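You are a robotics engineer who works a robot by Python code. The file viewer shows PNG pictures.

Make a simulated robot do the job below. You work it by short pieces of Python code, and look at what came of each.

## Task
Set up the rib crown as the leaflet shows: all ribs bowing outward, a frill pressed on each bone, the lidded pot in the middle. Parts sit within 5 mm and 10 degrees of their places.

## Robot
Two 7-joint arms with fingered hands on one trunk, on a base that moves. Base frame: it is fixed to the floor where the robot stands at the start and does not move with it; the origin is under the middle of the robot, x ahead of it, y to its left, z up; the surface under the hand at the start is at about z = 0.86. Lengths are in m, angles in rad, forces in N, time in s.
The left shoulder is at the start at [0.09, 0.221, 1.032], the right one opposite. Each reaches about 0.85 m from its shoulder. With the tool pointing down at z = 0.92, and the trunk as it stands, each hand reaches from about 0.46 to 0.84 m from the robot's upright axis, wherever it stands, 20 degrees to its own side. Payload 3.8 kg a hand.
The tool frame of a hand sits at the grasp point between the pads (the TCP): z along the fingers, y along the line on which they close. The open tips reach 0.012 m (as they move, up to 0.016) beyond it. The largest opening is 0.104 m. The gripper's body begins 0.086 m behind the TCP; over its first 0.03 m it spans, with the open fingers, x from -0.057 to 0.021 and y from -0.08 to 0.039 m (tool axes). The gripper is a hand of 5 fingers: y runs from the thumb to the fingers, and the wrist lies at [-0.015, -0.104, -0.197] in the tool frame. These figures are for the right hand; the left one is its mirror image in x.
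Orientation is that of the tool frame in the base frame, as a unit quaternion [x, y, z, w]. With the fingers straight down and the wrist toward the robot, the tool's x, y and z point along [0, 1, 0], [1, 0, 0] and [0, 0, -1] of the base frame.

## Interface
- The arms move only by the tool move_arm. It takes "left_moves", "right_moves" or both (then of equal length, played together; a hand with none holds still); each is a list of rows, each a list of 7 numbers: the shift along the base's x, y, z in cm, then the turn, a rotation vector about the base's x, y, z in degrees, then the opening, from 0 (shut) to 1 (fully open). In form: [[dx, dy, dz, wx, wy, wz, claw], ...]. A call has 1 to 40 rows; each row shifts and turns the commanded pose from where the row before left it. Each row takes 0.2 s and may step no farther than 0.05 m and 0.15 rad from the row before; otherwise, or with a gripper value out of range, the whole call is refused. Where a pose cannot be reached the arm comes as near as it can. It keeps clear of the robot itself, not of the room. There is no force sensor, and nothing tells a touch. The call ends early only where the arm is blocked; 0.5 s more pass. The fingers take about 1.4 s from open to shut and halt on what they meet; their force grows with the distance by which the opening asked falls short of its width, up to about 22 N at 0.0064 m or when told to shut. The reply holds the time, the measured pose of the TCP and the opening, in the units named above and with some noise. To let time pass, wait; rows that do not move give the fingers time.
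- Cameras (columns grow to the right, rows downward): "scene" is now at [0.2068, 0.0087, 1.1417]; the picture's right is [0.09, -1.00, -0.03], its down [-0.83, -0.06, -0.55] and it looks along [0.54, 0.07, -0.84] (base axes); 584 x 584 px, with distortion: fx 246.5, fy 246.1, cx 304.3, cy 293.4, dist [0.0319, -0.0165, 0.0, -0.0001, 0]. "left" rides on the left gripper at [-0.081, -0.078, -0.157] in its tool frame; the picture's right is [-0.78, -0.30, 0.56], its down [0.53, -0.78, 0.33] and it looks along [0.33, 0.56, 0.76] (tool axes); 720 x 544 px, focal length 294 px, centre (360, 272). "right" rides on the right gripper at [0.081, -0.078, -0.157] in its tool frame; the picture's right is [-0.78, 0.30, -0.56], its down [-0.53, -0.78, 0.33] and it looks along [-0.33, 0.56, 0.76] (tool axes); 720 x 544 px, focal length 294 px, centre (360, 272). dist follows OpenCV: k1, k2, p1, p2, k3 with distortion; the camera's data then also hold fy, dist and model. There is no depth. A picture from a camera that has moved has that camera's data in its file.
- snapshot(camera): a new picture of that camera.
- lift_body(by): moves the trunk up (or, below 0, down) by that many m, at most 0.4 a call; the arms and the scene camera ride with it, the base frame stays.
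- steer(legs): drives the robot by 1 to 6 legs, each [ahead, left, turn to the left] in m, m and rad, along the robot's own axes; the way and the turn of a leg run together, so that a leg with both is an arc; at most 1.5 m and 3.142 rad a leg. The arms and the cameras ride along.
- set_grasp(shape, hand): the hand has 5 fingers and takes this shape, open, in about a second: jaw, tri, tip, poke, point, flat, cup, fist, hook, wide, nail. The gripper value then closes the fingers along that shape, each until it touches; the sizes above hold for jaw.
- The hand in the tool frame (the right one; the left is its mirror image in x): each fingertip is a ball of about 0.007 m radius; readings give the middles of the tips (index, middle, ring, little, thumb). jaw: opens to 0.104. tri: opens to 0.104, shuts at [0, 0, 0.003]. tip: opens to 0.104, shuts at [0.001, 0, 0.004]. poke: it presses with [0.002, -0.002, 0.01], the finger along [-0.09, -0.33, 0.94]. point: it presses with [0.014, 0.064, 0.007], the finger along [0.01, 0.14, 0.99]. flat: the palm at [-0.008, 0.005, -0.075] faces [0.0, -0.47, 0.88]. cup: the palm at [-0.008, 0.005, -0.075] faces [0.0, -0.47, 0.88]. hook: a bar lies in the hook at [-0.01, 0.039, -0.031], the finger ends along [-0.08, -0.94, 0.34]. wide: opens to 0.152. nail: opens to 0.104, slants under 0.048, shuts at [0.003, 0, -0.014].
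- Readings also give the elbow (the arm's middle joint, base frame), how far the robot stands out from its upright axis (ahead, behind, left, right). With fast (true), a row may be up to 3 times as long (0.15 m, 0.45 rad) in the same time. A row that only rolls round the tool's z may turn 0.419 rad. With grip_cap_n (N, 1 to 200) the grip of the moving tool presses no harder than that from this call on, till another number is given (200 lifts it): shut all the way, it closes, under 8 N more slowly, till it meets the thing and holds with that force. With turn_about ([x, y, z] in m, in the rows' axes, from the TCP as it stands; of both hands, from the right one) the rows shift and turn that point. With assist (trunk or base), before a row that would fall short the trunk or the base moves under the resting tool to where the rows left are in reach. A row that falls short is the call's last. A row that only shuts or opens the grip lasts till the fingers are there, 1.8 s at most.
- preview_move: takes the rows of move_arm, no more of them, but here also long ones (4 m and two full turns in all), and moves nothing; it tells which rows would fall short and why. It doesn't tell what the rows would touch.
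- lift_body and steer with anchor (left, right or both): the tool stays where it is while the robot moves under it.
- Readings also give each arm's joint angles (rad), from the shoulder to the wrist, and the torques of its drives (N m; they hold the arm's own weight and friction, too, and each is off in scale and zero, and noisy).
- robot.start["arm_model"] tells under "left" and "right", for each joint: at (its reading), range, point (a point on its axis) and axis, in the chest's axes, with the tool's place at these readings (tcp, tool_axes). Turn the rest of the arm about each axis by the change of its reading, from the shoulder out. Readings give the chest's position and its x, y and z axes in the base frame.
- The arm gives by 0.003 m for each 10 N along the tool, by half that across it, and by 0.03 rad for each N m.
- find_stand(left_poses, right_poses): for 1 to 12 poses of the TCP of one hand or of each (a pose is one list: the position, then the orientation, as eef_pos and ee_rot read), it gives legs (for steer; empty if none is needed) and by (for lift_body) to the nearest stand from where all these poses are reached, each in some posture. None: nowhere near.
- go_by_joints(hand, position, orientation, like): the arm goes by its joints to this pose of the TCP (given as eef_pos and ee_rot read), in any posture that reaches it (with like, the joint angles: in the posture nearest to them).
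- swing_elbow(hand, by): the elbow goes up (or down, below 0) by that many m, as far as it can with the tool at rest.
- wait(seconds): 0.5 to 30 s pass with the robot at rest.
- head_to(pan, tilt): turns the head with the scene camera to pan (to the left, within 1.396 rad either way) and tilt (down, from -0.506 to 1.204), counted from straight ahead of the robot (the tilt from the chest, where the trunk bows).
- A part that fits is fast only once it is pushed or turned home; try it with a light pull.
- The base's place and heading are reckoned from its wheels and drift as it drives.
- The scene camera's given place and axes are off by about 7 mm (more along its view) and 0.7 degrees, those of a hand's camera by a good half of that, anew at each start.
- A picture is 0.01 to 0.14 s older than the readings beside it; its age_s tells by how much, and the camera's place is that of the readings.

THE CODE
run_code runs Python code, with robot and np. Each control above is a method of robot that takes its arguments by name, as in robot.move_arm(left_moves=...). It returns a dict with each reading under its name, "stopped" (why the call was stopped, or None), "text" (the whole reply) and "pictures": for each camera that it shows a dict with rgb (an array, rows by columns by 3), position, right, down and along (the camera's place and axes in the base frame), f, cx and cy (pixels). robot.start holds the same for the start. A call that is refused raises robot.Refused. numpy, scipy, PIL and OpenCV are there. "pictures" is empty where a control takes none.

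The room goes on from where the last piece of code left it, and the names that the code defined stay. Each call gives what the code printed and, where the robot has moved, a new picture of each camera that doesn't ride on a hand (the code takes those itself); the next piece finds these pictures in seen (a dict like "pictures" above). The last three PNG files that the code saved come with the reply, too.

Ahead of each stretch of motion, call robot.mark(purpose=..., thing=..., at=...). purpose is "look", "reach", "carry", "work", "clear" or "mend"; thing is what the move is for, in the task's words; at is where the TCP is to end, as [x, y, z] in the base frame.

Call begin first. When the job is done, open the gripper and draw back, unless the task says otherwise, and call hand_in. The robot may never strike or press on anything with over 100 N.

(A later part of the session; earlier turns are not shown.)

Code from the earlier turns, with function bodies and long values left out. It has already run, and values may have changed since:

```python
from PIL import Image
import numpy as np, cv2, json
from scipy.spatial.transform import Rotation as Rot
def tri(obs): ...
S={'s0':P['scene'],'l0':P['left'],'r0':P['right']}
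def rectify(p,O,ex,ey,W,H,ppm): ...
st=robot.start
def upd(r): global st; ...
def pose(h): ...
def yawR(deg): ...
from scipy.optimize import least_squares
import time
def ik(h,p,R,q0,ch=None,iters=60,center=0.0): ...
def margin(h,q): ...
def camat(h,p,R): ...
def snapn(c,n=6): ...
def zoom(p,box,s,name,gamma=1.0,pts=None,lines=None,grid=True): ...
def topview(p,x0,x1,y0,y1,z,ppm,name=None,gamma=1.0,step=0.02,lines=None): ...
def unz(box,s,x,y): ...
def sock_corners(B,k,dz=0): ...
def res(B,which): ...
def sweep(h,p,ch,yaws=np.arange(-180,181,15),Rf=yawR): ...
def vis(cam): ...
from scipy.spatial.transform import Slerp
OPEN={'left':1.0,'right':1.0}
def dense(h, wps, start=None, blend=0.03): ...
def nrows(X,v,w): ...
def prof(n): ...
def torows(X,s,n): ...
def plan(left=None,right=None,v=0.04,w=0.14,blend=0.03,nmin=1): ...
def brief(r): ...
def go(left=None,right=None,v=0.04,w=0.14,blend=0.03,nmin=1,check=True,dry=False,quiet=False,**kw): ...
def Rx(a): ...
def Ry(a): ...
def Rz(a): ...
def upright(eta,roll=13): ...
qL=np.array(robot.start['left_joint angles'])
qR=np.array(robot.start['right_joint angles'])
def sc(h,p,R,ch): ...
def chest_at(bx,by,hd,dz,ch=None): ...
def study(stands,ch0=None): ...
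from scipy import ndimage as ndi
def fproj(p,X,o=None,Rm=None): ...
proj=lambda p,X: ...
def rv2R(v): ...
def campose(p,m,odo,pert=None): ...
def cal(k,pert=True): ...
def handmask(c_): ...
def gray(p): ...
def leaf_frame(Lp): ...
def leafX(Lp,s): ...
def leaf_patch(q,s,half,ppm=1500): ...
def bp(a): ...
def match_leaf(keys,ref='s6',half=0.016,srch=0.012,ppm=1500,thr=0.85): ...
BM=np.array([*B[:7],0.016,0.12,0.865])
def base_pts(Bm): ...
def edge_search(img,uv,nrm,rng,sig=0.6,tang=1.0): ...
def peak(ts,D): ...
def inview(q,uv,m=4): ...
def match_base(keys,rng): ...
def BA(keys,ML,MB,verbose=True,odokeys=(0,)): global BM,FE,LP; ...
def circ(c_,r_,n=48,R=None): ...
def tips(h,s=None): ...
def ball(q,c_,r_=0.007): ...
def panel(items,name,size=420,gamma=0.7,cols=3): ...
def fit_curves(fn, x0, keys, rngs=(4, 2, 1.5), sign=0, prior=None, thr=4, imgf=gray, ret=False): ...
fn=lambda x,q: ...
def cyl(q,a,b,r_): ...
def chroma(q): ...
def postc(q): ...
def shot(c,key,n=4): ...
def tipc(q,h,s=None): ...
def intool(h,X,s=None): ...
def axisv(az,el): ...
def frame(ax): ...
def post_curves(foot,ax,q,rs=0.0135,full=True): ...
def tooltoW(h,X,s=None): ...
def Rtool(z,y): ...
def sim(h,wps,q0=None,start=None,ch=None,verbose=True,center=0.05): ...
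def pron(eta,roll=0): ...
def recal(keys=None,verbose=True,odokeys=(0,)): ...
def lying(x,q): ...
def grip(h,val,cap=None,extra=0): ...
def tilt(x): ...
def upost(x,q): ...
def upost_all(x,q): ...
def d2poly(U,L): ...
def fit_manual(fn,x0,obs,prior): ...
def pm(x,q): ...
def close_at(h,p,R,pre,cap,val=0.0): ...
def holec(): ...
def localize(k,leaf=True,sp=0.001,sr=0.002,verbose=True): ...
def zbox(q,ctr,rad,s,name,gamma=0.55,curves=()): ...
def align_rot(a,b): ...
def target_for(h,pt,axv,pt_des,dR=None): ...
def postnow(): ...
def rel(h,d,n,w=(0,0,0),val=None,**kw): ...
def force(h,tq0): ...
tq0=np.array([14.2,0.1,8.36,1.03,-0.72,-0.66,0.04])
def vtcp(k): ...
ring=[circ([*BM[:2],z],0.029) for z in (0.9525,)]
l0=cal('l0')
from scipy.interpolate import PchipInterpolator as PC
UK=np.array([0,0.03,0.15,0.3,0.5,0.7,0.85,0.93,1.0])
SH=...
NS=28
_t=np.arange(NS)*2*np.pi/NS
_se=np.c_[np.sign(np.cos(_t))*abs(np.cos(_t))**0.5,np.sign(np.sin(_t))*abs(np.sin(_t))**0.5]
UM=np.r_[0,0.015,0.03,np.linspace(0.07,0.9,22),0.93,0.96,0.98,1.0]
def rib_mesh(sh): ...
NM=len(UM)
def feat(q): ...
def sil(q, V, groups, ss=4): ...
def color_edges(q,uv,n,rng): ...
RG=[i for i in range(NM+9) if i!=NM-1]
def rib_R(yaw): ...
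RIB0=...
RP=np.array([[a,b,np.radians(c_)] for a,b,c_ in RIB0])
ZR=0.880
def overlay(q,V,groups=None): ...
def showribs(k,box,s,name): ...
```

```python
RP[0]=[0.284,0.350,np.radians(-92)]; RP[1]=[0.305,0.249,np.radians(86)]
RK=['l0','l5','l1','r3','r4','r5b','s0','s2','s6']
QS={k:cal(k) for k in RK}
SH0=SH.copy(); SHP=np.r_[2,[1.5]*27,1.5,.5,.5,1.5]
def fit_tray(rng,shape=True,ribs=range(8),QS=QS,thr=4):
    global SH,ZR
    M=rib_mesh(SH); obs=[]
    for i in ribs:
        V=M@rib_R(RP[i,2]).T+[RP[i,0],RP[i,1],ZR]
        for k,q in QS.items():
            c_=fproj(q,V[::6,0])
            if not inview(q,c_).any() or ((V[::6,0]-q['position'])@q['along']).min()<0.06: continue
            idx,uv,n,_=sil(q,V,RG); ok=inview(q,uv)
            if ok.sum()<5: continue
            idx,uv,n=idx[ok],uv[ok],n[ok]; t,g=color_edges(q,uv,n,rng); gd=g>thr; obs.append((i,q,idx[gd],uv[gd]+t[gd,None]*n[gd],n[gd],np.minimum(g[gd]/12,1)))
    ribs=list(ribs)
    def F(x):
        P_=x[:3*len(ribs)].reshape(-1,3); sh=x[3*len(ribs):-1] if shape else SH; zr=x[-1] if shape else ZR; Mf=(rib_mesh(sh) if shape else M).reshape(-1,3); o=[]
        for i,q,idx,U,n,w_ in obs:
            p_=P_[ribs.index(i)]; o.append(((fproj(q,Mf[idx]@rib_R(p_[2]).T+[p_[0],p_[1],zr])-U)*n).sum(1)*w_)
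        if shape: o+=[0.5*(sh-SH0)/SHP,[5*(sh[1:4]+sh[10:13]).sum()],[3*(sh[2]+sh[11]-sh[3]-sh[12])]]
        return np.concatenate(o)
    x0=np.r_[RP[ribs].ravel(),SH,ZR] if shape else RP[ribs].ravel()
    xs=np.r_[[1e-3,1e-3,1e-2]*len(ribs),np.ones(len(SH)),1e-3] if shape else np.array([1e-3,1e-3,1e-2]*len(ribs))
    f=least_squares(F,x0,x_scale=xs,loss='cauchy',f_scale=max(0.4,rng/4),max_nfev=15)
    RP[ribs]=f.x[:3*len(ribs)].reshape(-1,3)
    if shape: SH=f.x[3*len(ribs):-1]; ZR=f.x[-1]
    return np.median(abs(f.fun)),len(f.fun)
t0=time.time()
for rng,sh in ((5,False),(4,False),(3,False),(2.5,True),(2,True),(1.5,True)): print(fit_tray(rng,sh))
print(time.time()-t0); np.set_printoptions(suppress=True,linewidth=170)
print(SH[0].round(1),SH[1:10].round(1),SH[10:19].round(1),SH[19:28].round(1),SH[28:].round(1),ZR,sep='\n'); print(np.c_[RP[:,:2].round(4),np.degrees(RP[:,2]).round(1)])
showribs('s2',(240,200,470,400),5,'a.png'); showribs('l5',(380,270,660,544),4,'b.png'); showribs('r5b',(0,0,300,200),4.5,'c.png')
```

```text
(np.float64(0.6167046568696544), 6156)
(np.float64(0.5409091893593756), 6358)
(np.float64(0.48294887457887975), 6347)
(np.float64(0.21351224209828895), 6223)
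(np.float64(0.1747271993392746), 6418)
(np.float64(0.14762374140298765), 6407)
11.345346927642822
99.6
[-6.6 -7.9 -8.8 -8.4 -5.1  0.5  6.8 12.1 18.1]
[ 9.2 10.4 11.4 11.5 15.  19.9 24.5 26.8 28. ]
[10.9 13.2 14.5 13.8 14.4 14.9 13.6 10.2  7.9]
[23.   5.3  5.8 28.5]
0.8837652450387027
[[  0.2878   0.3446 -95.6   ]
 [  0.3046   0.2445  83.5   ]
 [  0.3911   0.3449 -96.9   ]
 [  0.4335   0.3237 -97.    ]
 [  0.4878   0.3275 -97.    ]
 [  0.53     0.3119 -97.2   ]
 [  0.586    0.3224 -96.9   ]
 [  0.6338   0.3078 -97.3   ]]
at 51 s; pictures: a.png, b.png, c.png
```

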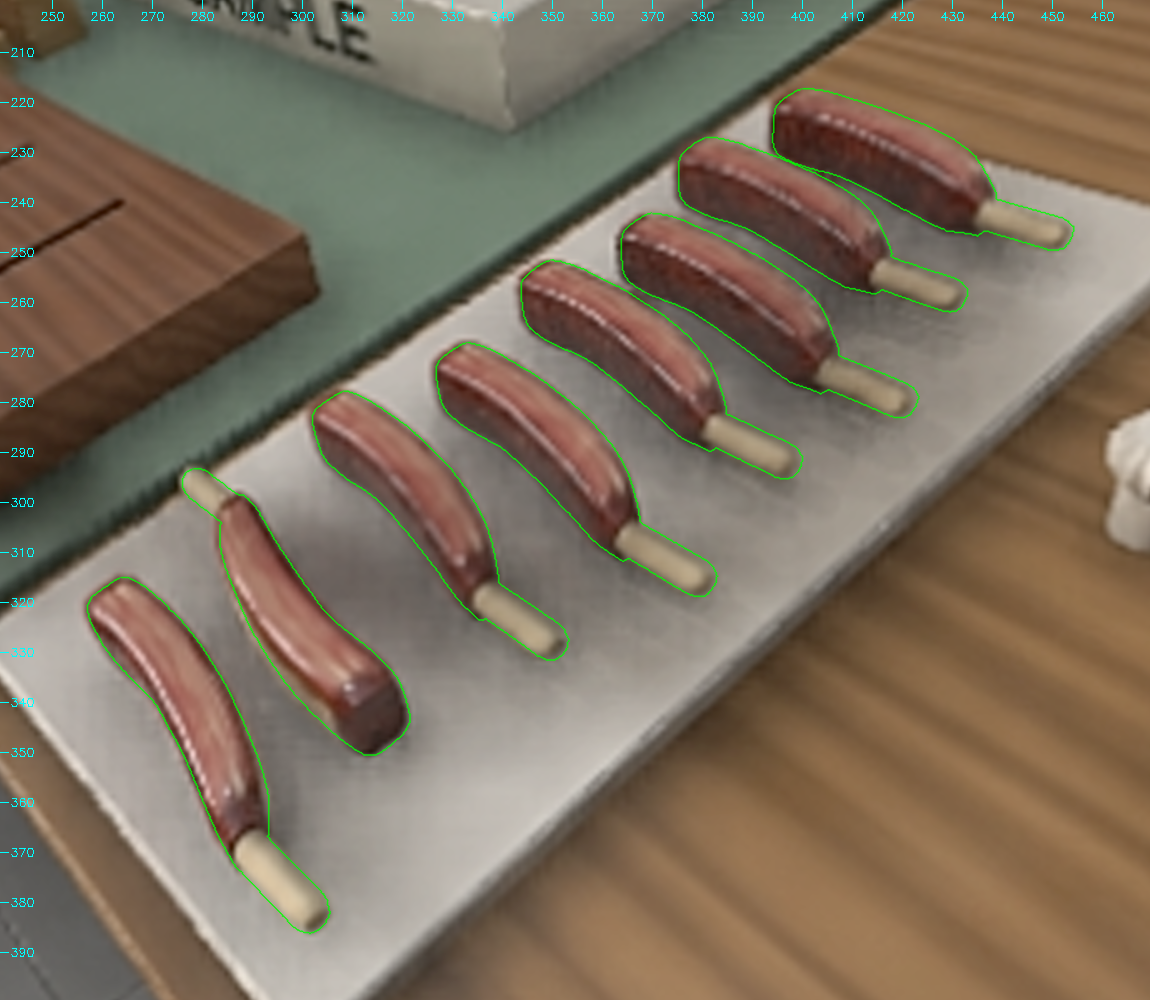

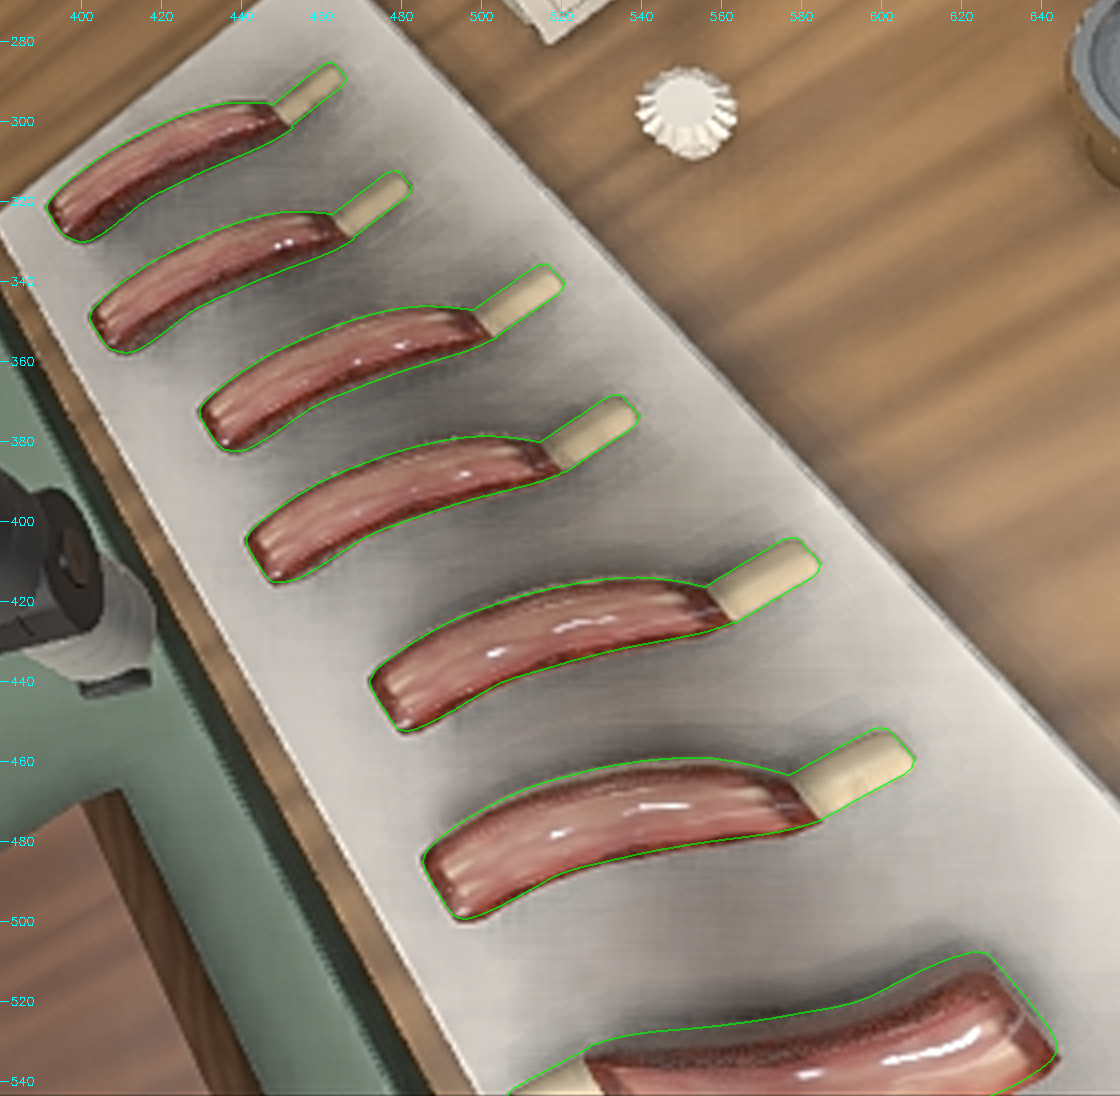

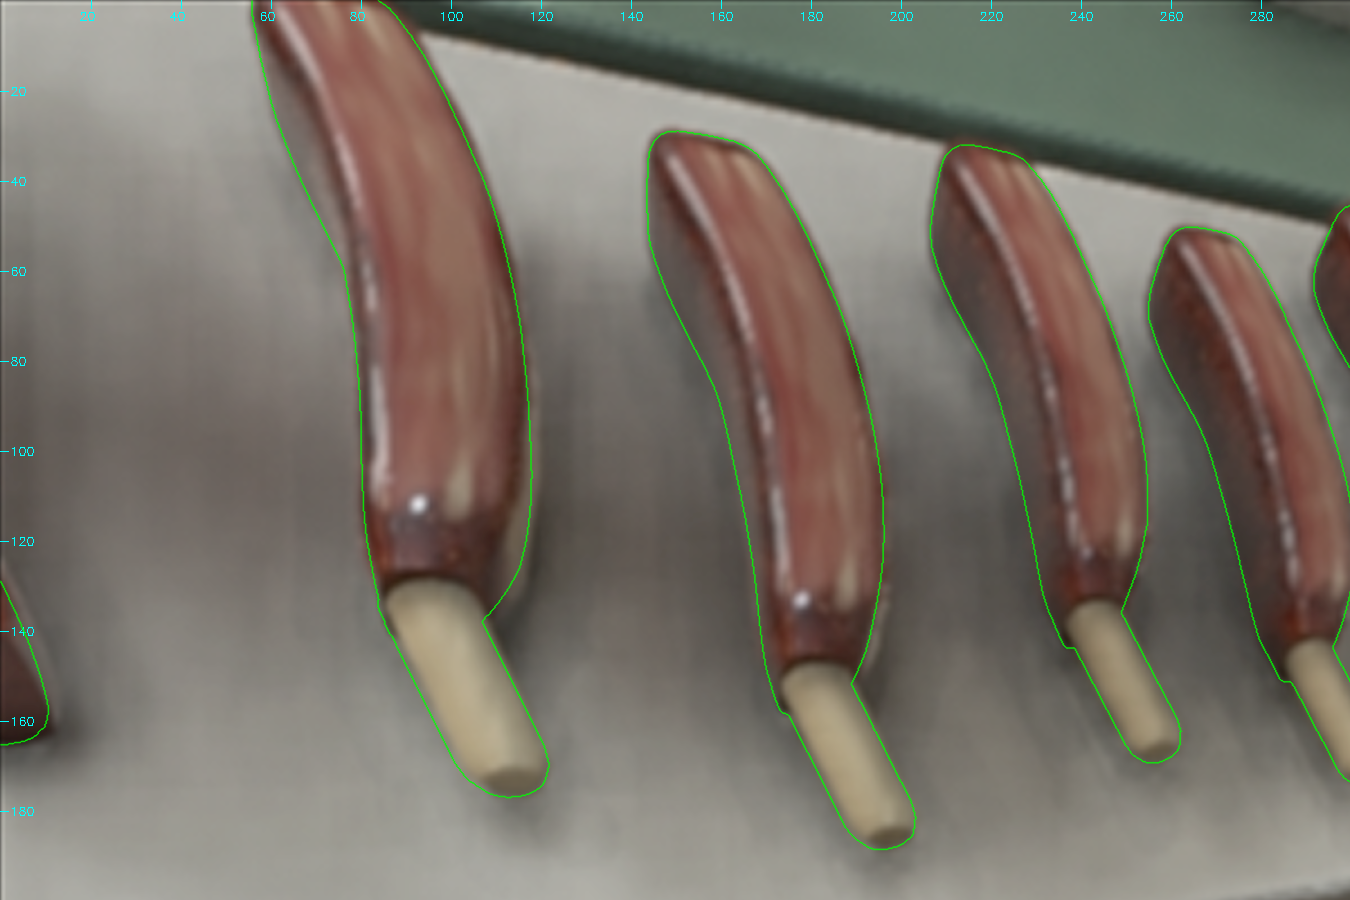

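```python
SH[1:19]-=1.3; SH[28]-=1.3; SH[29:31]=5.5; SH0=SH.copy()
for i in range(8): RP[i,:2]+=rib_R(RP[i,2])[:2,0]*0.0013
RM=rib_mesh(SH)
def toolview(k,h,xt,name,ppm=7000,gam=0.55):
    q=cal(k); s=S[k]['st']; R=Rot.from_quat(s[h+'_ee_rot']).as_matrix(); O=tooltoW(h,[xt,-0.075,-0.09],s)
    im=rectify(q,O,R[:,1],R[:,2],0.15,0.12,ppm); im=(255*(im/255.)**gam).astype(np.uint8).copy()
    for y in range(-70,71,10):
        cv2.putText(im,str(y),(int((y/1000+0.075)*ppm)-10,12),0,0.4,(0,255,255),1)
        for z in range(-80,30,10): cv2.circle(im,(int((y/1000+0.075)*ppm),int((z/1000+0.09)*ppm)),2,(0,255,255),-1)
    for z in range(-80,30,10): cv2.putText(im,str(z),(2,int((z/1000+0.09)*ppm)),0,0.4,(0,255,255),1)
    for t in np.array(s[h+'_fingertips'])[[0,4]]: cv2.circle(im,(int((t[1]+0.075)*ppm),int((t[2]+0.09)*ppm)),int(0.007*ppm),(255,255,0),1)
    Image.fromarray(im).save(name); print(intool(h,q['position'],s).round(3))
toolview('r9','left',0.0,'a.png'); toolview('l13','right',0.003,'b.png')
```

```text
[ 0.284  0.053 -0.105]
[ 0.358 -0.034  0.032]
at 51 s; pictures: a.png, b.png
```

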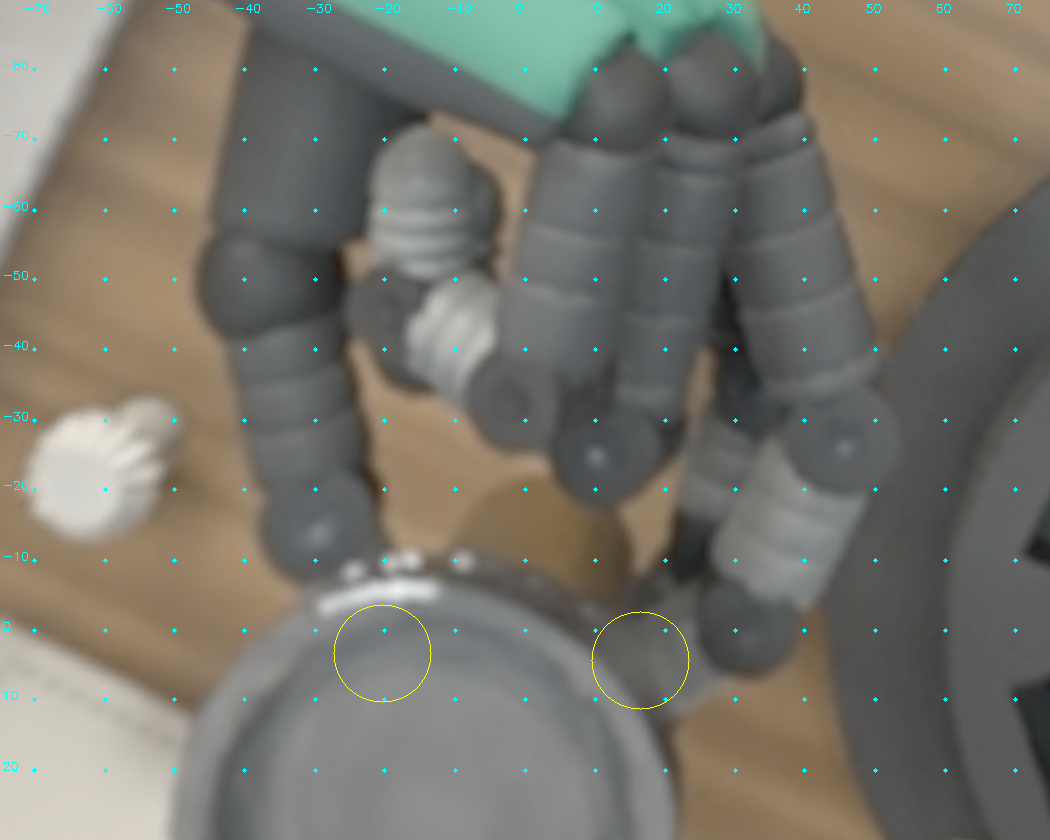

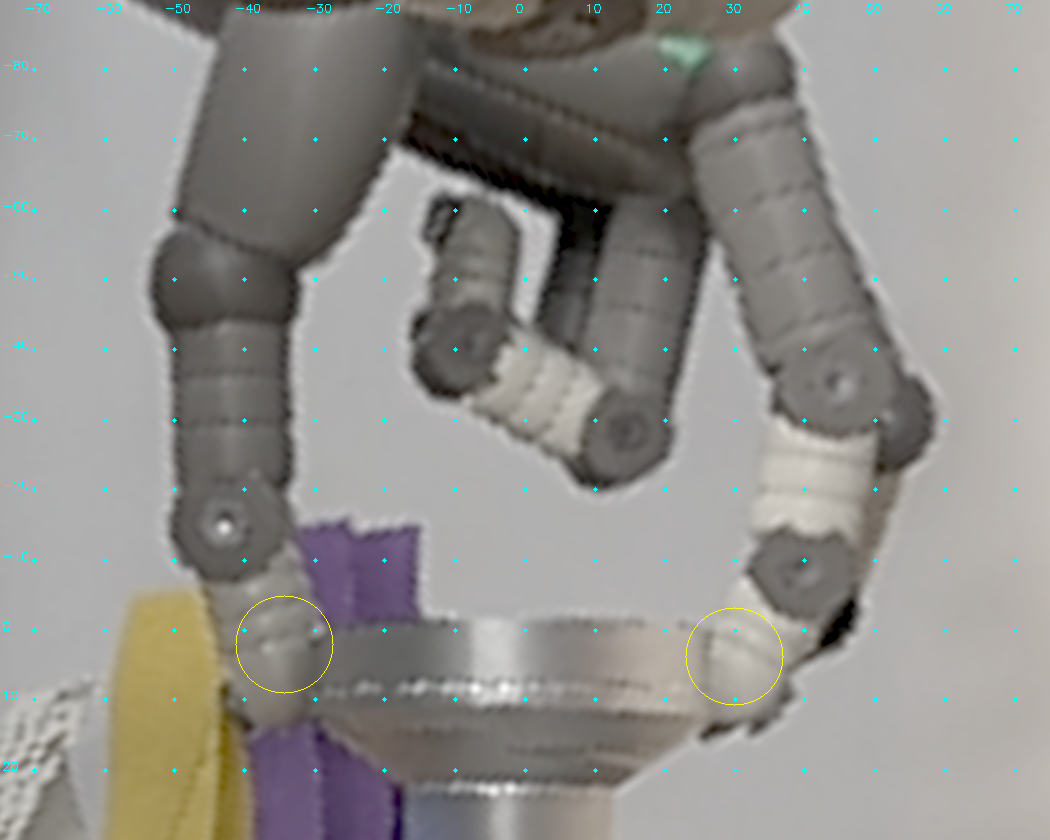

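```python
def rib_c(u):
    L=SH[0]; f=lambda x:(PC(UK,SH[1:10])(x/L)+PC(UK,SH[10:19])(x/L))/2
    return float(f(u))/1000,float(np.arctan((f(u+9)-f(u-9))/18))
def ribT(i): return np.array([RP[i,0],RP[i,1],ZR]),rib_R(RP[i,2])
def grasp_in_rib(u,sign=-1,dz=0.006):
    rc,sl=rib_c(u); y=sign*np.array([np.cos(sl),0,-np.sin(sl)]); z=np.array([0,1.,0])
    return np.array([rc,-dz,u/1000]),np.array([np.cross(y,z),y,z]).T
for i in range(7,-1,-1):
    o,R=ribT(i); out=[]
    for u in (35,48,60):
        g,Rg_=grasp_in_rib(u,-1 if i!=1 else 1); gp=o+R@g; Rw=R@Rg_; d_=[]
        for j in (i-1,i+1):
            if 0<=j<8:
                V=((RM.reshape(-1,3)@ribT(j)[1].T+ribT(j)[0])-gp)@Rw; m=abs(V[:,0])<(0.009 if j<i else 0.018); d_.append(round(float(abs(V[m,1]).min()*1000),1) if m.any() else None)
        out.append(d_)
    print(i+1,out,'slope',round(np.degrees(rib_c(48)[1]),1))
def rib_up(phi):
    r_=np.array([np.cos(phi),np.sin(phi),0]); u=np.array([0,0,1.]); return np.array([r_,np.cross(u,r_),u]).T
def sock(k): 
    t=BM[3]+k*np.pi/4; return np.array([BM[0]+BM[4]*np.cos(t),BM[1]+BM[4]*np.sin(t),BM[2]]),rib_up(t)
BONE=np.array([SH[28]/1000,0,0.119])
def design(i,k,eta,psih,HB=np.array([0.42,0.01,1.135]),u=48,verbose=True,qL0=None,qR0=None):
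    o,R=ribT(i); g,Rg_=grasp_in_rib(u,-1 if i!=1 else 1); gp=o+R@g; Rw=Rot.from_matrix(R@Rg_)
    Ru=rib_up(np.radians(eta-90)); oh=HB-Ru@BONE; pH=oh+Ru@g; RH=Rot.from_matrix(Ru@Rg_)
    ql,e=ik('left',gp,Rw,qL if qL0 is None else qL0,center=0.15)
    ql2,wl,ml,_=sim('left',[(gp+[0,0,0.07],Rw),(pH,RH)],q0=ql,start=(gp,Rw),verbose=False)
    so,Rs_=sock(k); dl=(np.degrees(BM[3])+45*k-(eta-90)+180)%360-180; 
    if psih+dl>60: dl-=360
    qr,e2=ik('right',HB,yawR(psih),qR if qR0 is None else qR0,center=0.15); pb=so+Rs_@BONE-[0,0,0.021]
    qr2,wr,mr,_=sim('right',[([*pb[:2],1.135],yawR(psih+dl)),(pb,yawR(psih+dl))],q0=qr,start=(HB,yawR(psih)),verbose=False)
    if verbose: print('rib',i+1,'sock',k,'eta',eta,'psi',psih,round(psih+dl),'| L',round(e,3),round(wl,3),round(ml,2),ql2.round(1),'| R',round(e2,3),round(margin('right',qr),2),round(wr,3),round(mr,2),round(margin('right',qr2),2))
for a in [(7,0,-120,45),(7,0,-130,40),(6,1,-105,40),(5,2,-100,25),(4,3,-90,10),(3,4,-80,-5),(2,5,-65,-25),(2,6,-50,-50),(0,6,-60,-60),(0,7,-120,45),(0,7,-30,-70)]: design(*a)
for eta in (-35,-20,0): design(1,7,eta,-60,u=38)
design(1,6,-35,-40,u=38)
```

```text
8 [[39.9], [39.8], [39.8]] slope 12.3
7 [[43.1, 38.1], [40.7, 39.2], [39.5, 39.3]] slope 12.3
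6 [[34.7, 37.9], [34.9, 37.6], [35.0, 38.0]] slope 12.3
5 [[42.4, 32.5], [40.7, 34.3], [39.8, 34.4]] slope 12.3
4 [[36.4, 38.9], [37.0, 38.7], [37.4, 38.7]] slope 12.3
3 [[48.3, 33.9], [49.8, 34.8], [50.4, 36.6]] slope 12.3
2 [[25.8, 46.7], [25.9, 48.8], [26.2, 50.1]] slope 12.3
1 [[24.8], [26.0], [25.5]] slope 12.3
rib 8 sock 0 eta -120 psi 45 -68 | L 0.0 0.0 0.43 [ 0.8  0.4 -0.4  1.2  2.1 -1.2 -0. ] | R 0.0 0.2 0.0 0.17 0.34
rib 8 sock 0 eta -130 psi 40 -63 | L 0.0 0.0 0.43 [ 0.9  0.3 -0.4  0.9  2.2 -1.5 -0.1] | R 0.0 0.31 0.0 0.2 0.37
rib 7 sock 1 eta -105 psi 40 -43 | L 0.0 0.0 0.69 [ 0.6  0.5 -0.4  1.5  2.2 -0.9  0. ] | R 0.0 0.31 0.0 0.26 0.45
rib 6 sock 2 eta -100 psi 25 -18 | L 0.0 0.0 0.65 [ 0.5  0.6 -0.4  1.6  2.2 -0.7  0. ] | R 0.0 0.64 0.0 0.32 0.42
rib 5 sock 3 eta -90 psi 10 2 | L 0.0 0.0 0.67 [ 0.4  0.6 -0.5  1.7  2.2 -0.4  0. ] | R 0.0 0.59 0.0 0.14 0.14
rib 4 sock 4 eta -80 psi -5 22 | L 0.0 0.0 0.61 [ 0.4  0.7 -0.5  1.9  2.1 -0.1  0.2] | R 0.0 0.5 0.0 0.16 0.16
rib 3 sock 5 eta -65 psi -25 32 | L 0.0 0.0 0.42 [ 0.2  0.5 -0.4  2.   0.1 -0.2  1.8] | R 0.0 0.38 0.0 0.21 0.26
rib 3 sock 6 eta -50 psi -50 37 | L 0.0 0.0 0.29 [ 0.2  0.5 -0.5  2.1 -0.7 -0.5  2.4] | R 0.0 0.25 0.0 0.0 0.04
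rib 1 sock 6 eta -60 psi -60 37 | L 0.0 0.0 0.06 [ 0.3  0.7 -0.6  2.1 -0.6 -0.4  2.7] | R 0.0 0.19 0.0 0.0 0.04
rib 1 sock 7 eta -120 psi 45 -113 | L 0.0 0.0 0.18 [ 0.8  0.5 -0.6  1.2  2.4 -1.2 -0.1] | R 0.0 0.2 0.001 0.0 0.1
rib 1 sock 7 eta -30 psi -70 42 | L 0.0 0.0 0.05 [ 0.7  0.7 -1.2  2.1 -0.8 -1.4  2.9] | R 0.0 0.11 0.039 0.0 0.0
rib 2 sock 7 eta -35 psi -60 57 | L 0.0 0.0 0.09 [ 0.7  1.  -0.7  1.9 -0.8  0.6  0.2] | R 0.0 0.19 0.105 0.0 0.0
rib 2 sock 7 eta -20 psi -60 42 | L 0.0 0.0 0.06 [ 1.1  1.2 -1.3  2.1 -0.4  0.  -0.1] | R 0.0 0.19 0.039 0.0 0.0
rib 2 sock 7 eta 0 psi -60 22 | L 0.0 0.0 0.02 [ 1.   1.1 -1.3  2.3 -0.3 -0.6 -0.2] | R 0.0 0.19 0.0 0.25 0.56
rib 2 sock 6 eta -35 psi -40 32 | L 0.0 0.0 0.09 [ 0.7  1.  -0.7  1.9 -0.8  0.6  0.2] | R 0.0 0.3 0.0 0.13 0.19
at 51 s; pictures: none, as the robot has not moved
```

```python
import re,ast
def cmd_preview(h):
    t=robot.preview_move(**{h+'_moves':[[0,0,0,0,0,0,float(OPEN[h])]]})['text']; W=np.array(ast.literal_eval(re.search(r'base frame\): (\[\[.*\]\])',t).group(1))); T=np.array(st[h+'_fingertips'])
    R=pose(h)[1]; return (W-R.apply(T)).mean(0)
for h in ('left','right'): print(h,cmd_preview(h).round(4),st[h+'_eef_pos'])
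CMD={'left':[cmd_preview('left'),pose('left')[1]],'right':[cmd_preview('right'),vtcp('r17')[1]]}
def send(args,free=True,**kw):
    r=upd(robot.move_arm(**args,**kw))
    for k,rows in args.items():
        h=k[:-6]
        for w_ in rows: CMD[h][0]=CMD[h][0]+np.array(w_[:3])/100; CMD[h][1]=Rot.from_rotvec(w_[3:6],degrees=True)*CMD[h][1]
        OPEN[h]=rows[-1][6]
        p,R=pose(h)
        if r['stopped']: CMD[h]=[cmd_preview(h),R]
        elif free is True or (free and h in free):
            CMD[h][0]=CMD[h][0]+0.25*(p-CMD[h][0]); CMD[h][1]=Rot.from_rotvec(0.25*(R*CMD[h][1].inv()).as_rotvec())*CMD[h][1]
    return r
def plan(left=None,right=None,v=0.04,w=0.14,blend=0.03,nmin=1):
    D={h:dense(h,wp,start=tuple(CMD[h]),blend=blend) for h,wp in (('left',left),('right',right)) if wp}
    vv=lambda h:v[h] if isinstance(v,dict) else v
    Ss={h:nrows(X,vv(h),w) for h,X in D.items()}; m=max(s[-1] for s in Ss.values()); n=nmin
    while prof(n)[-1]<m: n+=1
    return {h:torows(D[h],Ss[h],n) for h in D}
def go(left=None,right=None,v=0.04,w=0.14,blend=0.03,nmin=1,check=True,dry=False,quiet=False,free=True,pre=None,post=None,**kw):
    pl=plan(left,right,v,w,blend,nmin); args={h+'_moves':(pre or {}).get(h,[])+pl[h][0]+(post or {}).get(h,[]) for h in pl}
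    n=max(len(a) for a in args.values())
    for k,a in args.items():
        while len(a)<n: a.append([0,0,0,0,0,0,a[-1][6]])
    if check or dry:
        t=robot.preview_move(**{k:a[:40] for k,a in args.items()})['text']
        if dry or 'fall short' in t:
            print('PREVIEW',n,t.split('fingertips')[0])
            if not dry: raise RuntimeError('would fall short')
        if dry: return pl
    for i in range(0,n,40):
        r=send({k:a[i:i+40] for k,a in args.items()},free=free,**kw)
        if r['stopped']: break
    for h in pl:
        Y=pl[h][1][-1]; p,R=pose(h)
        if not quiet: print(h,'n',n,'err mm',((p-Y[:3])*1000).round(1),'deg',np.degrees((R*Rot.from_quat(Y[3:7]).inv()).as_rotvec()).round(1),'w',st[h+'_grip_width'],'q',np.round(st[h+'_joint angles'],2))
    if r['stopped']: print('STOPPED',r['stopped'],r['text'][:300]); raise RuntimeError('stopped')
    return r
def rel(h,d,n,w=(0,0,0),val=None,free=False,**kw):
    val=OPEN[h] if val is None else val
    rows=[[*(np.array(d,float)*100/n).tolist(),*(np.array(w,float)/n).tolist(),float(val)] for _ in range(n)]
    p0,R0_=pose(h); r=send({h+'_moves':rows},free=free,**kw); p1,R1=pose(h)
    print(h,'moved mm',((p1-p0)*1000).round(1),'deg',np.degrees((R1*R0_.inv()).as_rotvec()).round(1),'w',r[h+'_grip_width'],r['stopped']); return r
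def grip(h,val,cap=None,extra=0):
    kw={} if cap is None else {'grip_cap_n':cap}
    r=send({h+'_moves':[[0,0,0,0,0,0,float(val)]]*(1+extra)},free=False,**kw)
    print(h,'grip',val,'w',r[h+'_grip_width'],'tips',[r[h+'_fingertips'][i] for i in (0,1,4)],r['stopped']); return r
def pick_pose(i,u=48,sign=None,dz=0.006,dy=0.0):
    o,R=ribT(i); g,Rg_=grasp_in_rib(u,sign or (-1 if i!=1 else 1),dz); Rw=R@Rg_; return o+R@g+Rw[:,1]*dy,Rot.from_matrix(Rw)
gp,Rw=pick_pose(7,dy=0.002)
robot.mark(purpose='clear',thing='post',at=[0.39,-0.13,1.08])
send({'right_moves':[[0,0,0.45,0,0,0,0],[0,0,0.45,0,0,0,0],[0,0,0,0,0,0,0.85]]},free=False); print(st['right_grip_width'],st['right_eef_pos'])
robot.mark(purpose='reach',thing='rib',at=[float(v) for v in gp])
pL,RL=CMD['left']
go(left=[([0.42,0.16,1.06],Slerp([0,1],Rot.concatenate([RL,Rw]))(0.35),0.5),(gp+[-0.02,0,0.11],Rw,0.4),(gp+[0,0,0.05],Rw,0.34)],
   right=[(CMD['right'][0]+[0,0,0.06],None,0.85),([0.41,-0.10,1.17],yawR(30),0.5)])
shot('left','l20');shot('right','r19');shot('scene','s21'); print(st['left_fingertips'])
l20=localize('l20'); q=l20; zoom(q,(280,200,560,480),4,'a.png',0.8,lines=[c_ for x in RP[5:] for c_ in overlay(q,RM@rib_R(x[2]).T+[x[0],x[1],ZR])])
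```

```text
left [0.362  0.0648 1.0394] [0.3599, 0.0636, 1.0407]
right [ 0.3737 -0.1313  0.9426] [0.3739, -0.1314, 0.9538]
0.0887 [0.374, -0.1315, 0.9528]
left n 19 err mm [-0.2 -1.6  0.1] deg [ 0.  0. -0.] w 0.0358 q [ 1.31  0.39 -0.58  0.54  0.93 -1.08 -0.43]
right n 19 err mm [0.3 0.8 0.1] deg [ 0.2 -0.1 -0.4] w 0.0523 q [ 1.73  0.65 -1.17  1.73 -1.77  1.43 -2.62]
[[-0.0085, 0.0247, 0.0038], [0.0095, 0.0248, 0.0037], [0.0249, -0.0064, -0.0548], [0.0377, -0.0085, -0.0622], [-0.0002, -0.026, 0.0026]]
l20 leaf 0 base 0 med None [0. 0. 0. 0. 0. 0.]
at 57 s; pictures: scene, a.png
```

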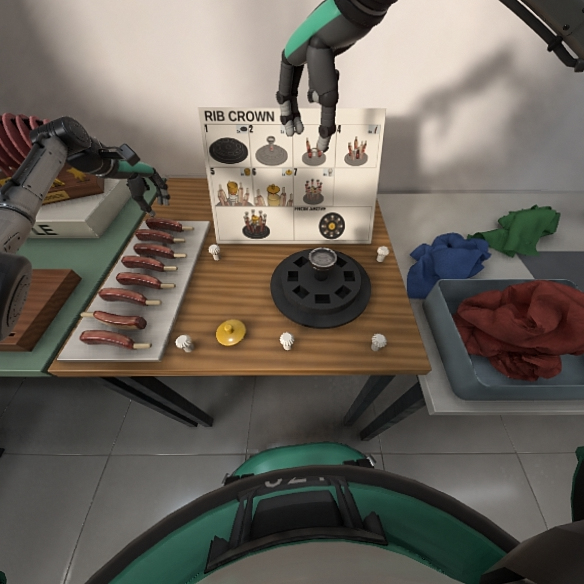

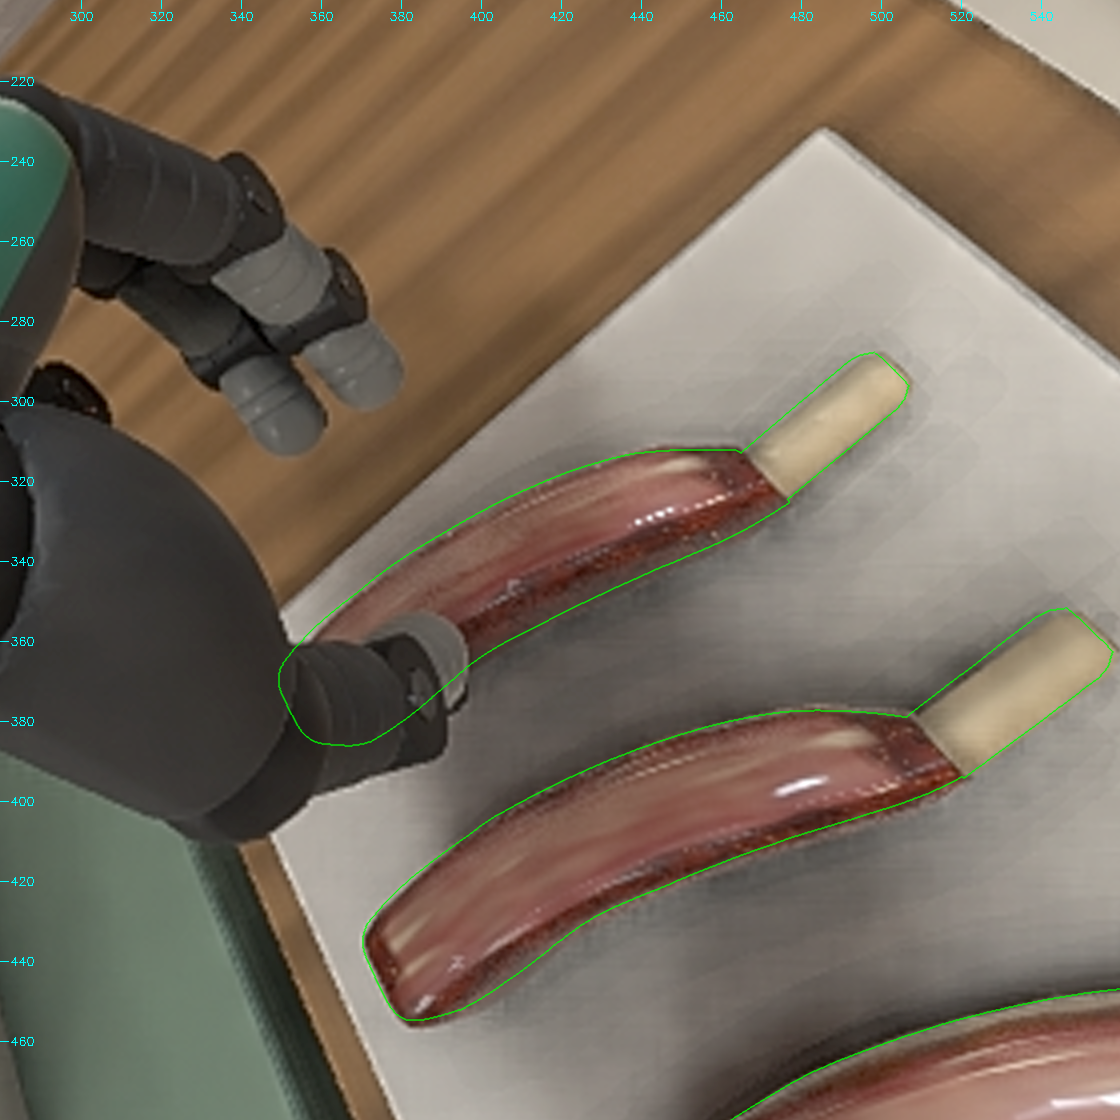

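```python
go(left=[(gp,Rw,0.34)],v=0.009)
shot('left','l21')
def show_tray(k,ribs,name,extra=None):
    q=cal(k); zoom(q,(280,200,560,480),3,name,0.8,lines=[c_ for i in ribs for c_ in overlay(q,RM@ribT(i)[1].T+ribT(i)[0])])
show_tray('l21',[6,7],'a.png')
```

```text
left n 7 err mm [-0.8 -1.9 -0.4] deg [-0. -0. -0.] w 0.0361 q [ 1.31  0.32 -0.55  0.35  0.94 -0.95 -0.55]
at 59 s; pictures: scene, a.png
```

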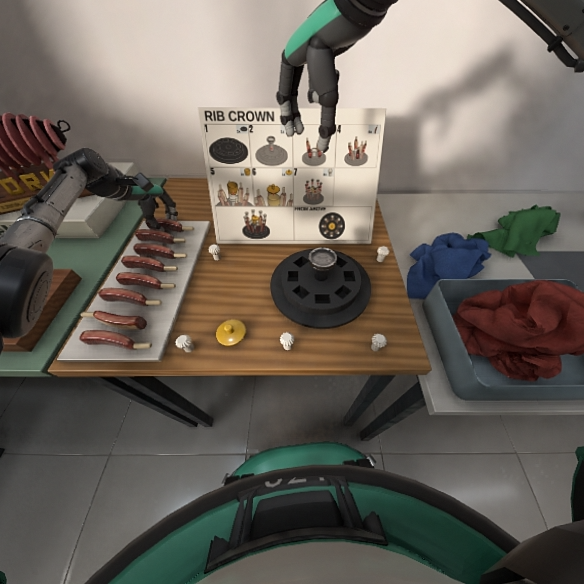

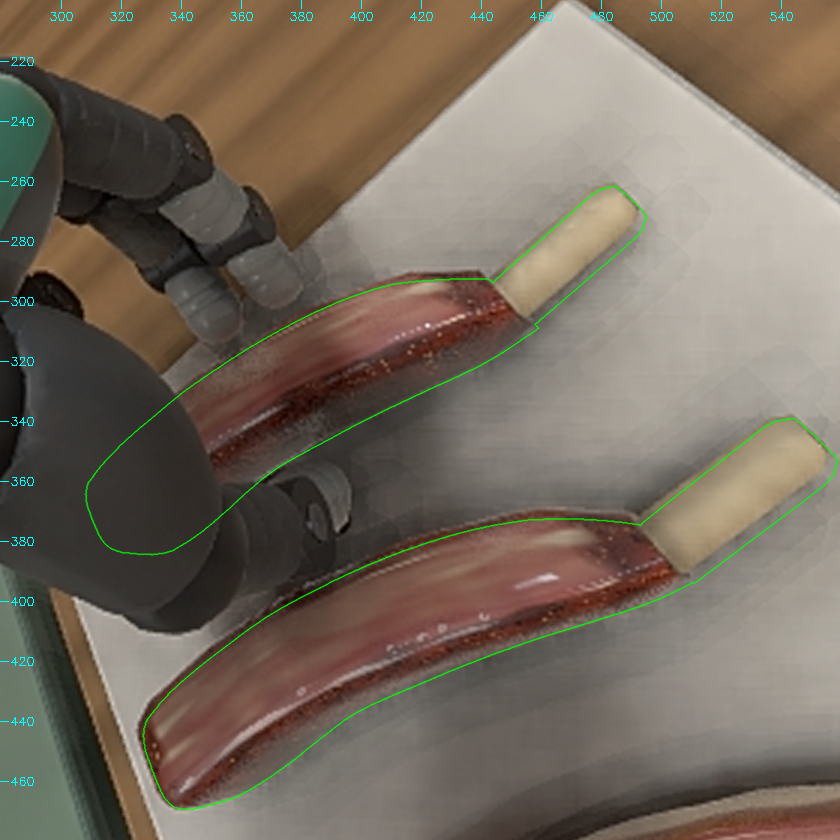

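```python
HB=np.array([0.42,0.015,1.135])
def handover_pose(g,Rg_,eta,HB=HB):
    Ru=rib_up(np.radians(eta-90)); oh=HB-Ru@BONE; return oh+Ru@g,Rot.from_matrix(Ru@Rg_)
robot.mark(purpose='carry',thing='rib',at=[float(v) for v in sock(1)[0]+[0,0,0.1]])
grip('left',0,16); shot('left','l22')
g,Rg_=grasp_in_rib(48); pH,RH=handover_pose(g,Rg_,-105); mid=Slerp([0,1],Rot.concatenate([Rw,RH]))
go(left=[(gp+[0,0,0.06],Rw,0),([0.50,0.21,1.02],mid(0.35),0),(pH,RH,0)],right=[(HB+[0,-0.06,0.06],yawR(38),0.5),(HB+[0,0,0.05],yawR(40),0.45)],v=0.035)
shot('left','l23');shot('right','r20');shot('scene','s22'); print(st['left_fingertips'])
def rib_from_tool(h,inhand,pR=None):
    p,R=pR or pose(h); R=R.as_matrix(); return p+R@inhand[0],R@inhand[1]
inL=(-Rg_.T@g,Rg_.T)
o,R=rib_from_tool('left',inL); qs=[localize(k) for k in ('l23','r20','s22')]
def ribpanel(qs,o,R,name,ctr=None,rad=0.085,size=460,extra=[],gamma=0.7):
    V=RM@R.T+o; ims=[]
    for q in qs:
        c_=o+R@np.array([0.01,0,0.064]) if ctr is None else ctr; uv=fproj(q,c_); hw=max(10,int(rad*q['f']/max((c_-q['position'])@q['along'],0.05))); x0,y0=int(uv[0]-hw),int(uv[1]-hw)
        L=overlay(q,V)+[(fproj(q,e_),(255,0,255)) for e_ in extra]
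        im=zoom(q,(x0,y0,x0+2*hw,y0+2*hw),size/(2*hw),None,gamma,lines=L,grid=False); ims.append(cv2.resize(im,(size,size)))
    im=np.hstack(ims)
    if name: Image.fromarray(im).save(name)
    return im
ribpanel(qs,o,R,'a.png')
```

```text
left grip 0 w 0.0184 tips [[-0.0082, 0.016, 0.0036], [0.0078, 0.0141, 0.0033], [0.0008, -0.0172, 0.0019]] None
left n 15 err mm [ 1.1  1.3 -0.8] deg [0.  0.1 0.1] w 0.0175 q [ 0.5   0.21 -0.05  1.5   1.77 -1.11  0.14]
right n 15 err mm [-0.6  1.7  0.2] deg [-0.1  0.2  0.1] w 0.0469 q [ 1.8   0.32 -1.2   1.45 -1.75  1.4  -2.73]
[[-0.0085, 0.014, 0.0047], [0.0089, 0.014, 0.0035], [0.0259, -0.0048, -0.065], [0.0373, -0.0053, -0.0707], [-0.0002, -0.0169, 0.0024]]
l23 leaf 14 base 74 med 0.11 [-0.2  2.  -3.4  0.6  2.2 -0.4]
r20 leaf 2 base 80 med 0.11 [ 0.1 -0.3 -0.6  0.6  0.9  2.1]
s22 leaf 28 base 127 med 0.06 [-0.1 -0.2 -0.1 -0.2  0.1 -0.1]
at 65 s; pictures: scene, a.png
```

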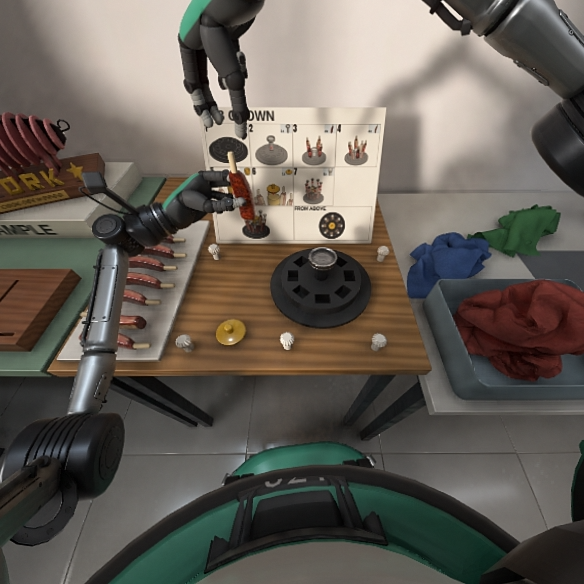

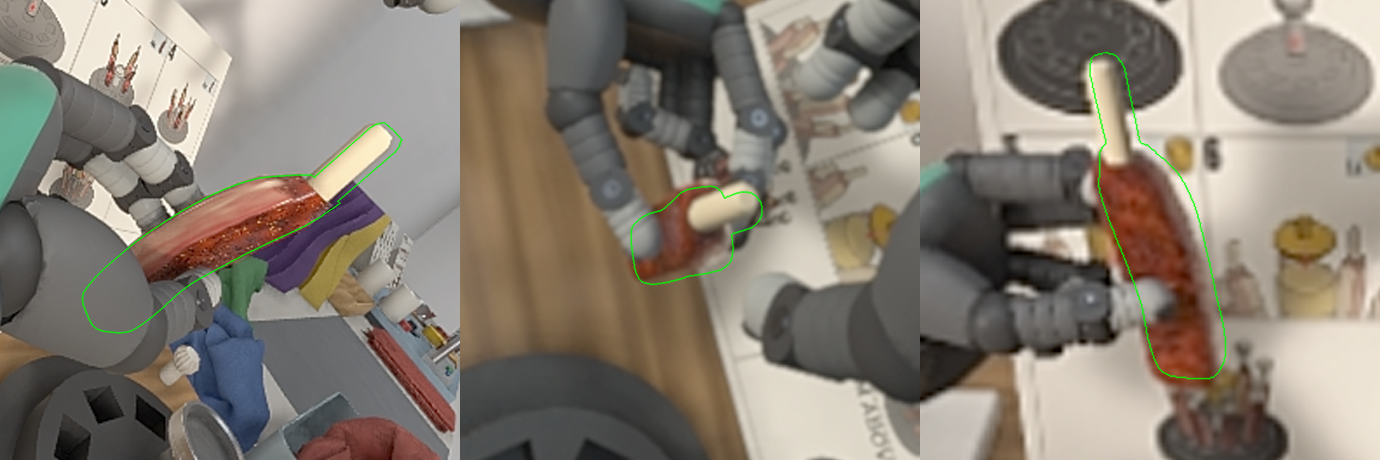

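```python
_mb=match_base
def match_base(keys,rng):
    out=[]
    for k,idx,U,n in _mb(keys,rng):
        if S[k]['st']['t']>45: m=(idx<96)|(idx>=112); idx,U,n=idx[m],U[m],n[m]
        out.append((k,idx,U,n))
    return out
KEYS=['s0','s1','s5','s6','s7','s22','l0','l1','l2','l4','l5','l8','l9','l12','l13','l23','r0','r1','r2','r3','r4','r5b','r6','r9','r12','r19']
BM_old=BM.copy(); recal()
```

```text
s0 30 0.04 144 0.13 [ 0.2  0.1 -0.2  0.2 -0.5  0.4]
s1 30 0.06 145 0.11 [ 0.4  0.1 -0.1  0.5 -0.2  0.6]
s5 14 0.03 35 0.13 [-0.6 -0.1  0.2 -0.   0.1 -0.5]
s6 40 0.04 142 0.09 [ 0.  -0.  -0.1  0.   0.   0.2]
s7 40 0.03 141 0.07 [-0.1 -0.3  0.1 -0.2  0.1 -0.4]
s22 28 0.03 115 0.08 [-0.1 -0.2 -0.  -0.3  0.2 -0.4]
l0 17 0.08 0 - [ 0.7  0.3  0.4  1.5 -1.6  0. ]
l1 20 0.09 0 - [-0.2 -0.1 -0.   0.6  0.4 -0.2]
l2 5 0.07 0 - [ 0.3  0.3 -0.7  0.5 -0.4 -0. ]
l4 11 0.08 0 - [-0.4 -0.5 -0.6  0.2  0.3 -0.5]
l5 27 0.07 0 - [-0.   0.2  0.6 -0.5 -0.6 -0.3]
l8 5 0.03 69 0.07 [ 0.5 -0.6  0.1  0.1  0.5 -0.2]
l9 7 0.04 90 0.08 [-0.4 -0.3 -0.2  0.3  0.9 -0. ]
l12 31 0.06 120 0.08 [-0.1 -0.3 -1.4  0.8  0.4 -0. ]
l13 33 0.05 120 0.09 [ 0.5  0.3 -0.4 -0.2  0.2  0.8]
l23 14 0.11 61 0.09 [-0.4  0.7 -1.4  0.4  1.7 -0.1]
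r0 32 0.08 74 0.12 [-0.7  0.8  0.3  0.2 -0.2  1. ]
r1 40 0.07 116 0.1 [ 0.2 -0.8  0.3 -0.3 -0.3 -0.8]
r2 39 0.07 148 0.09 [-0.  -0.2 -0.5 -0.6  0.  -1.4]
r3 25 0.1 129 0.09 [ 0.2 -0.1 -0.7 -0.8  0.1  0.8]
r4 11 0.06 68 0.12 [ 0.2 -0.1 -0.5 -0.1 -0.  -1. ]
r5b 10 0.09 45 0.14 [ 0.1 -0.2  0.5 -0.  -1.1 -0.5]
r6 16 0.09 148 0.08 [-0.9 -0.1  0.3 -1.   1.6  0.5]
r9 3 0.07 87 0.13 [ 0.4  0.4 -0.3  0.8 -0.8  0.7]
r12 22 0.06 88 0.11 [ 0.2  0.2 -0.   1.   0.4  1. ]
r19 17 0.1 128 0.09 [-0.   0.4  0.7  0.8  0.6 -0.2]
scene [-3.3  0.3  0.4 15.4  2.5 11.8] +- [0.4 0.4 0.4 0.6 0.7 0.6]
left [-2.9 -0.8 -1.6  2.4 -6.6 -5.8] +- [0.2 0.3 0.3 0.6 0.5 0.5]
right [-2.9 -1.1 -4.5  4.2  1.1  3.5] +- [0.3 0.3 0.3 0.6 0.6 0.6]
odo {0: array([ 0.4, -0.3, -0.8]), 1: array([0., 0., 0.])} LP [-7.87 30.02] 0.0047
BM [ 0.3712 -0.1271  0.8939  0.6487  0.064   0.0236  0.0316  0.0153  0.1178  0.87  ] 37.17 [0.3 0.3 0.3 0.6 0.  0.  0.  0.  0.1 0.3]
at 65 s; pictures: none, as the robot has not moved
```

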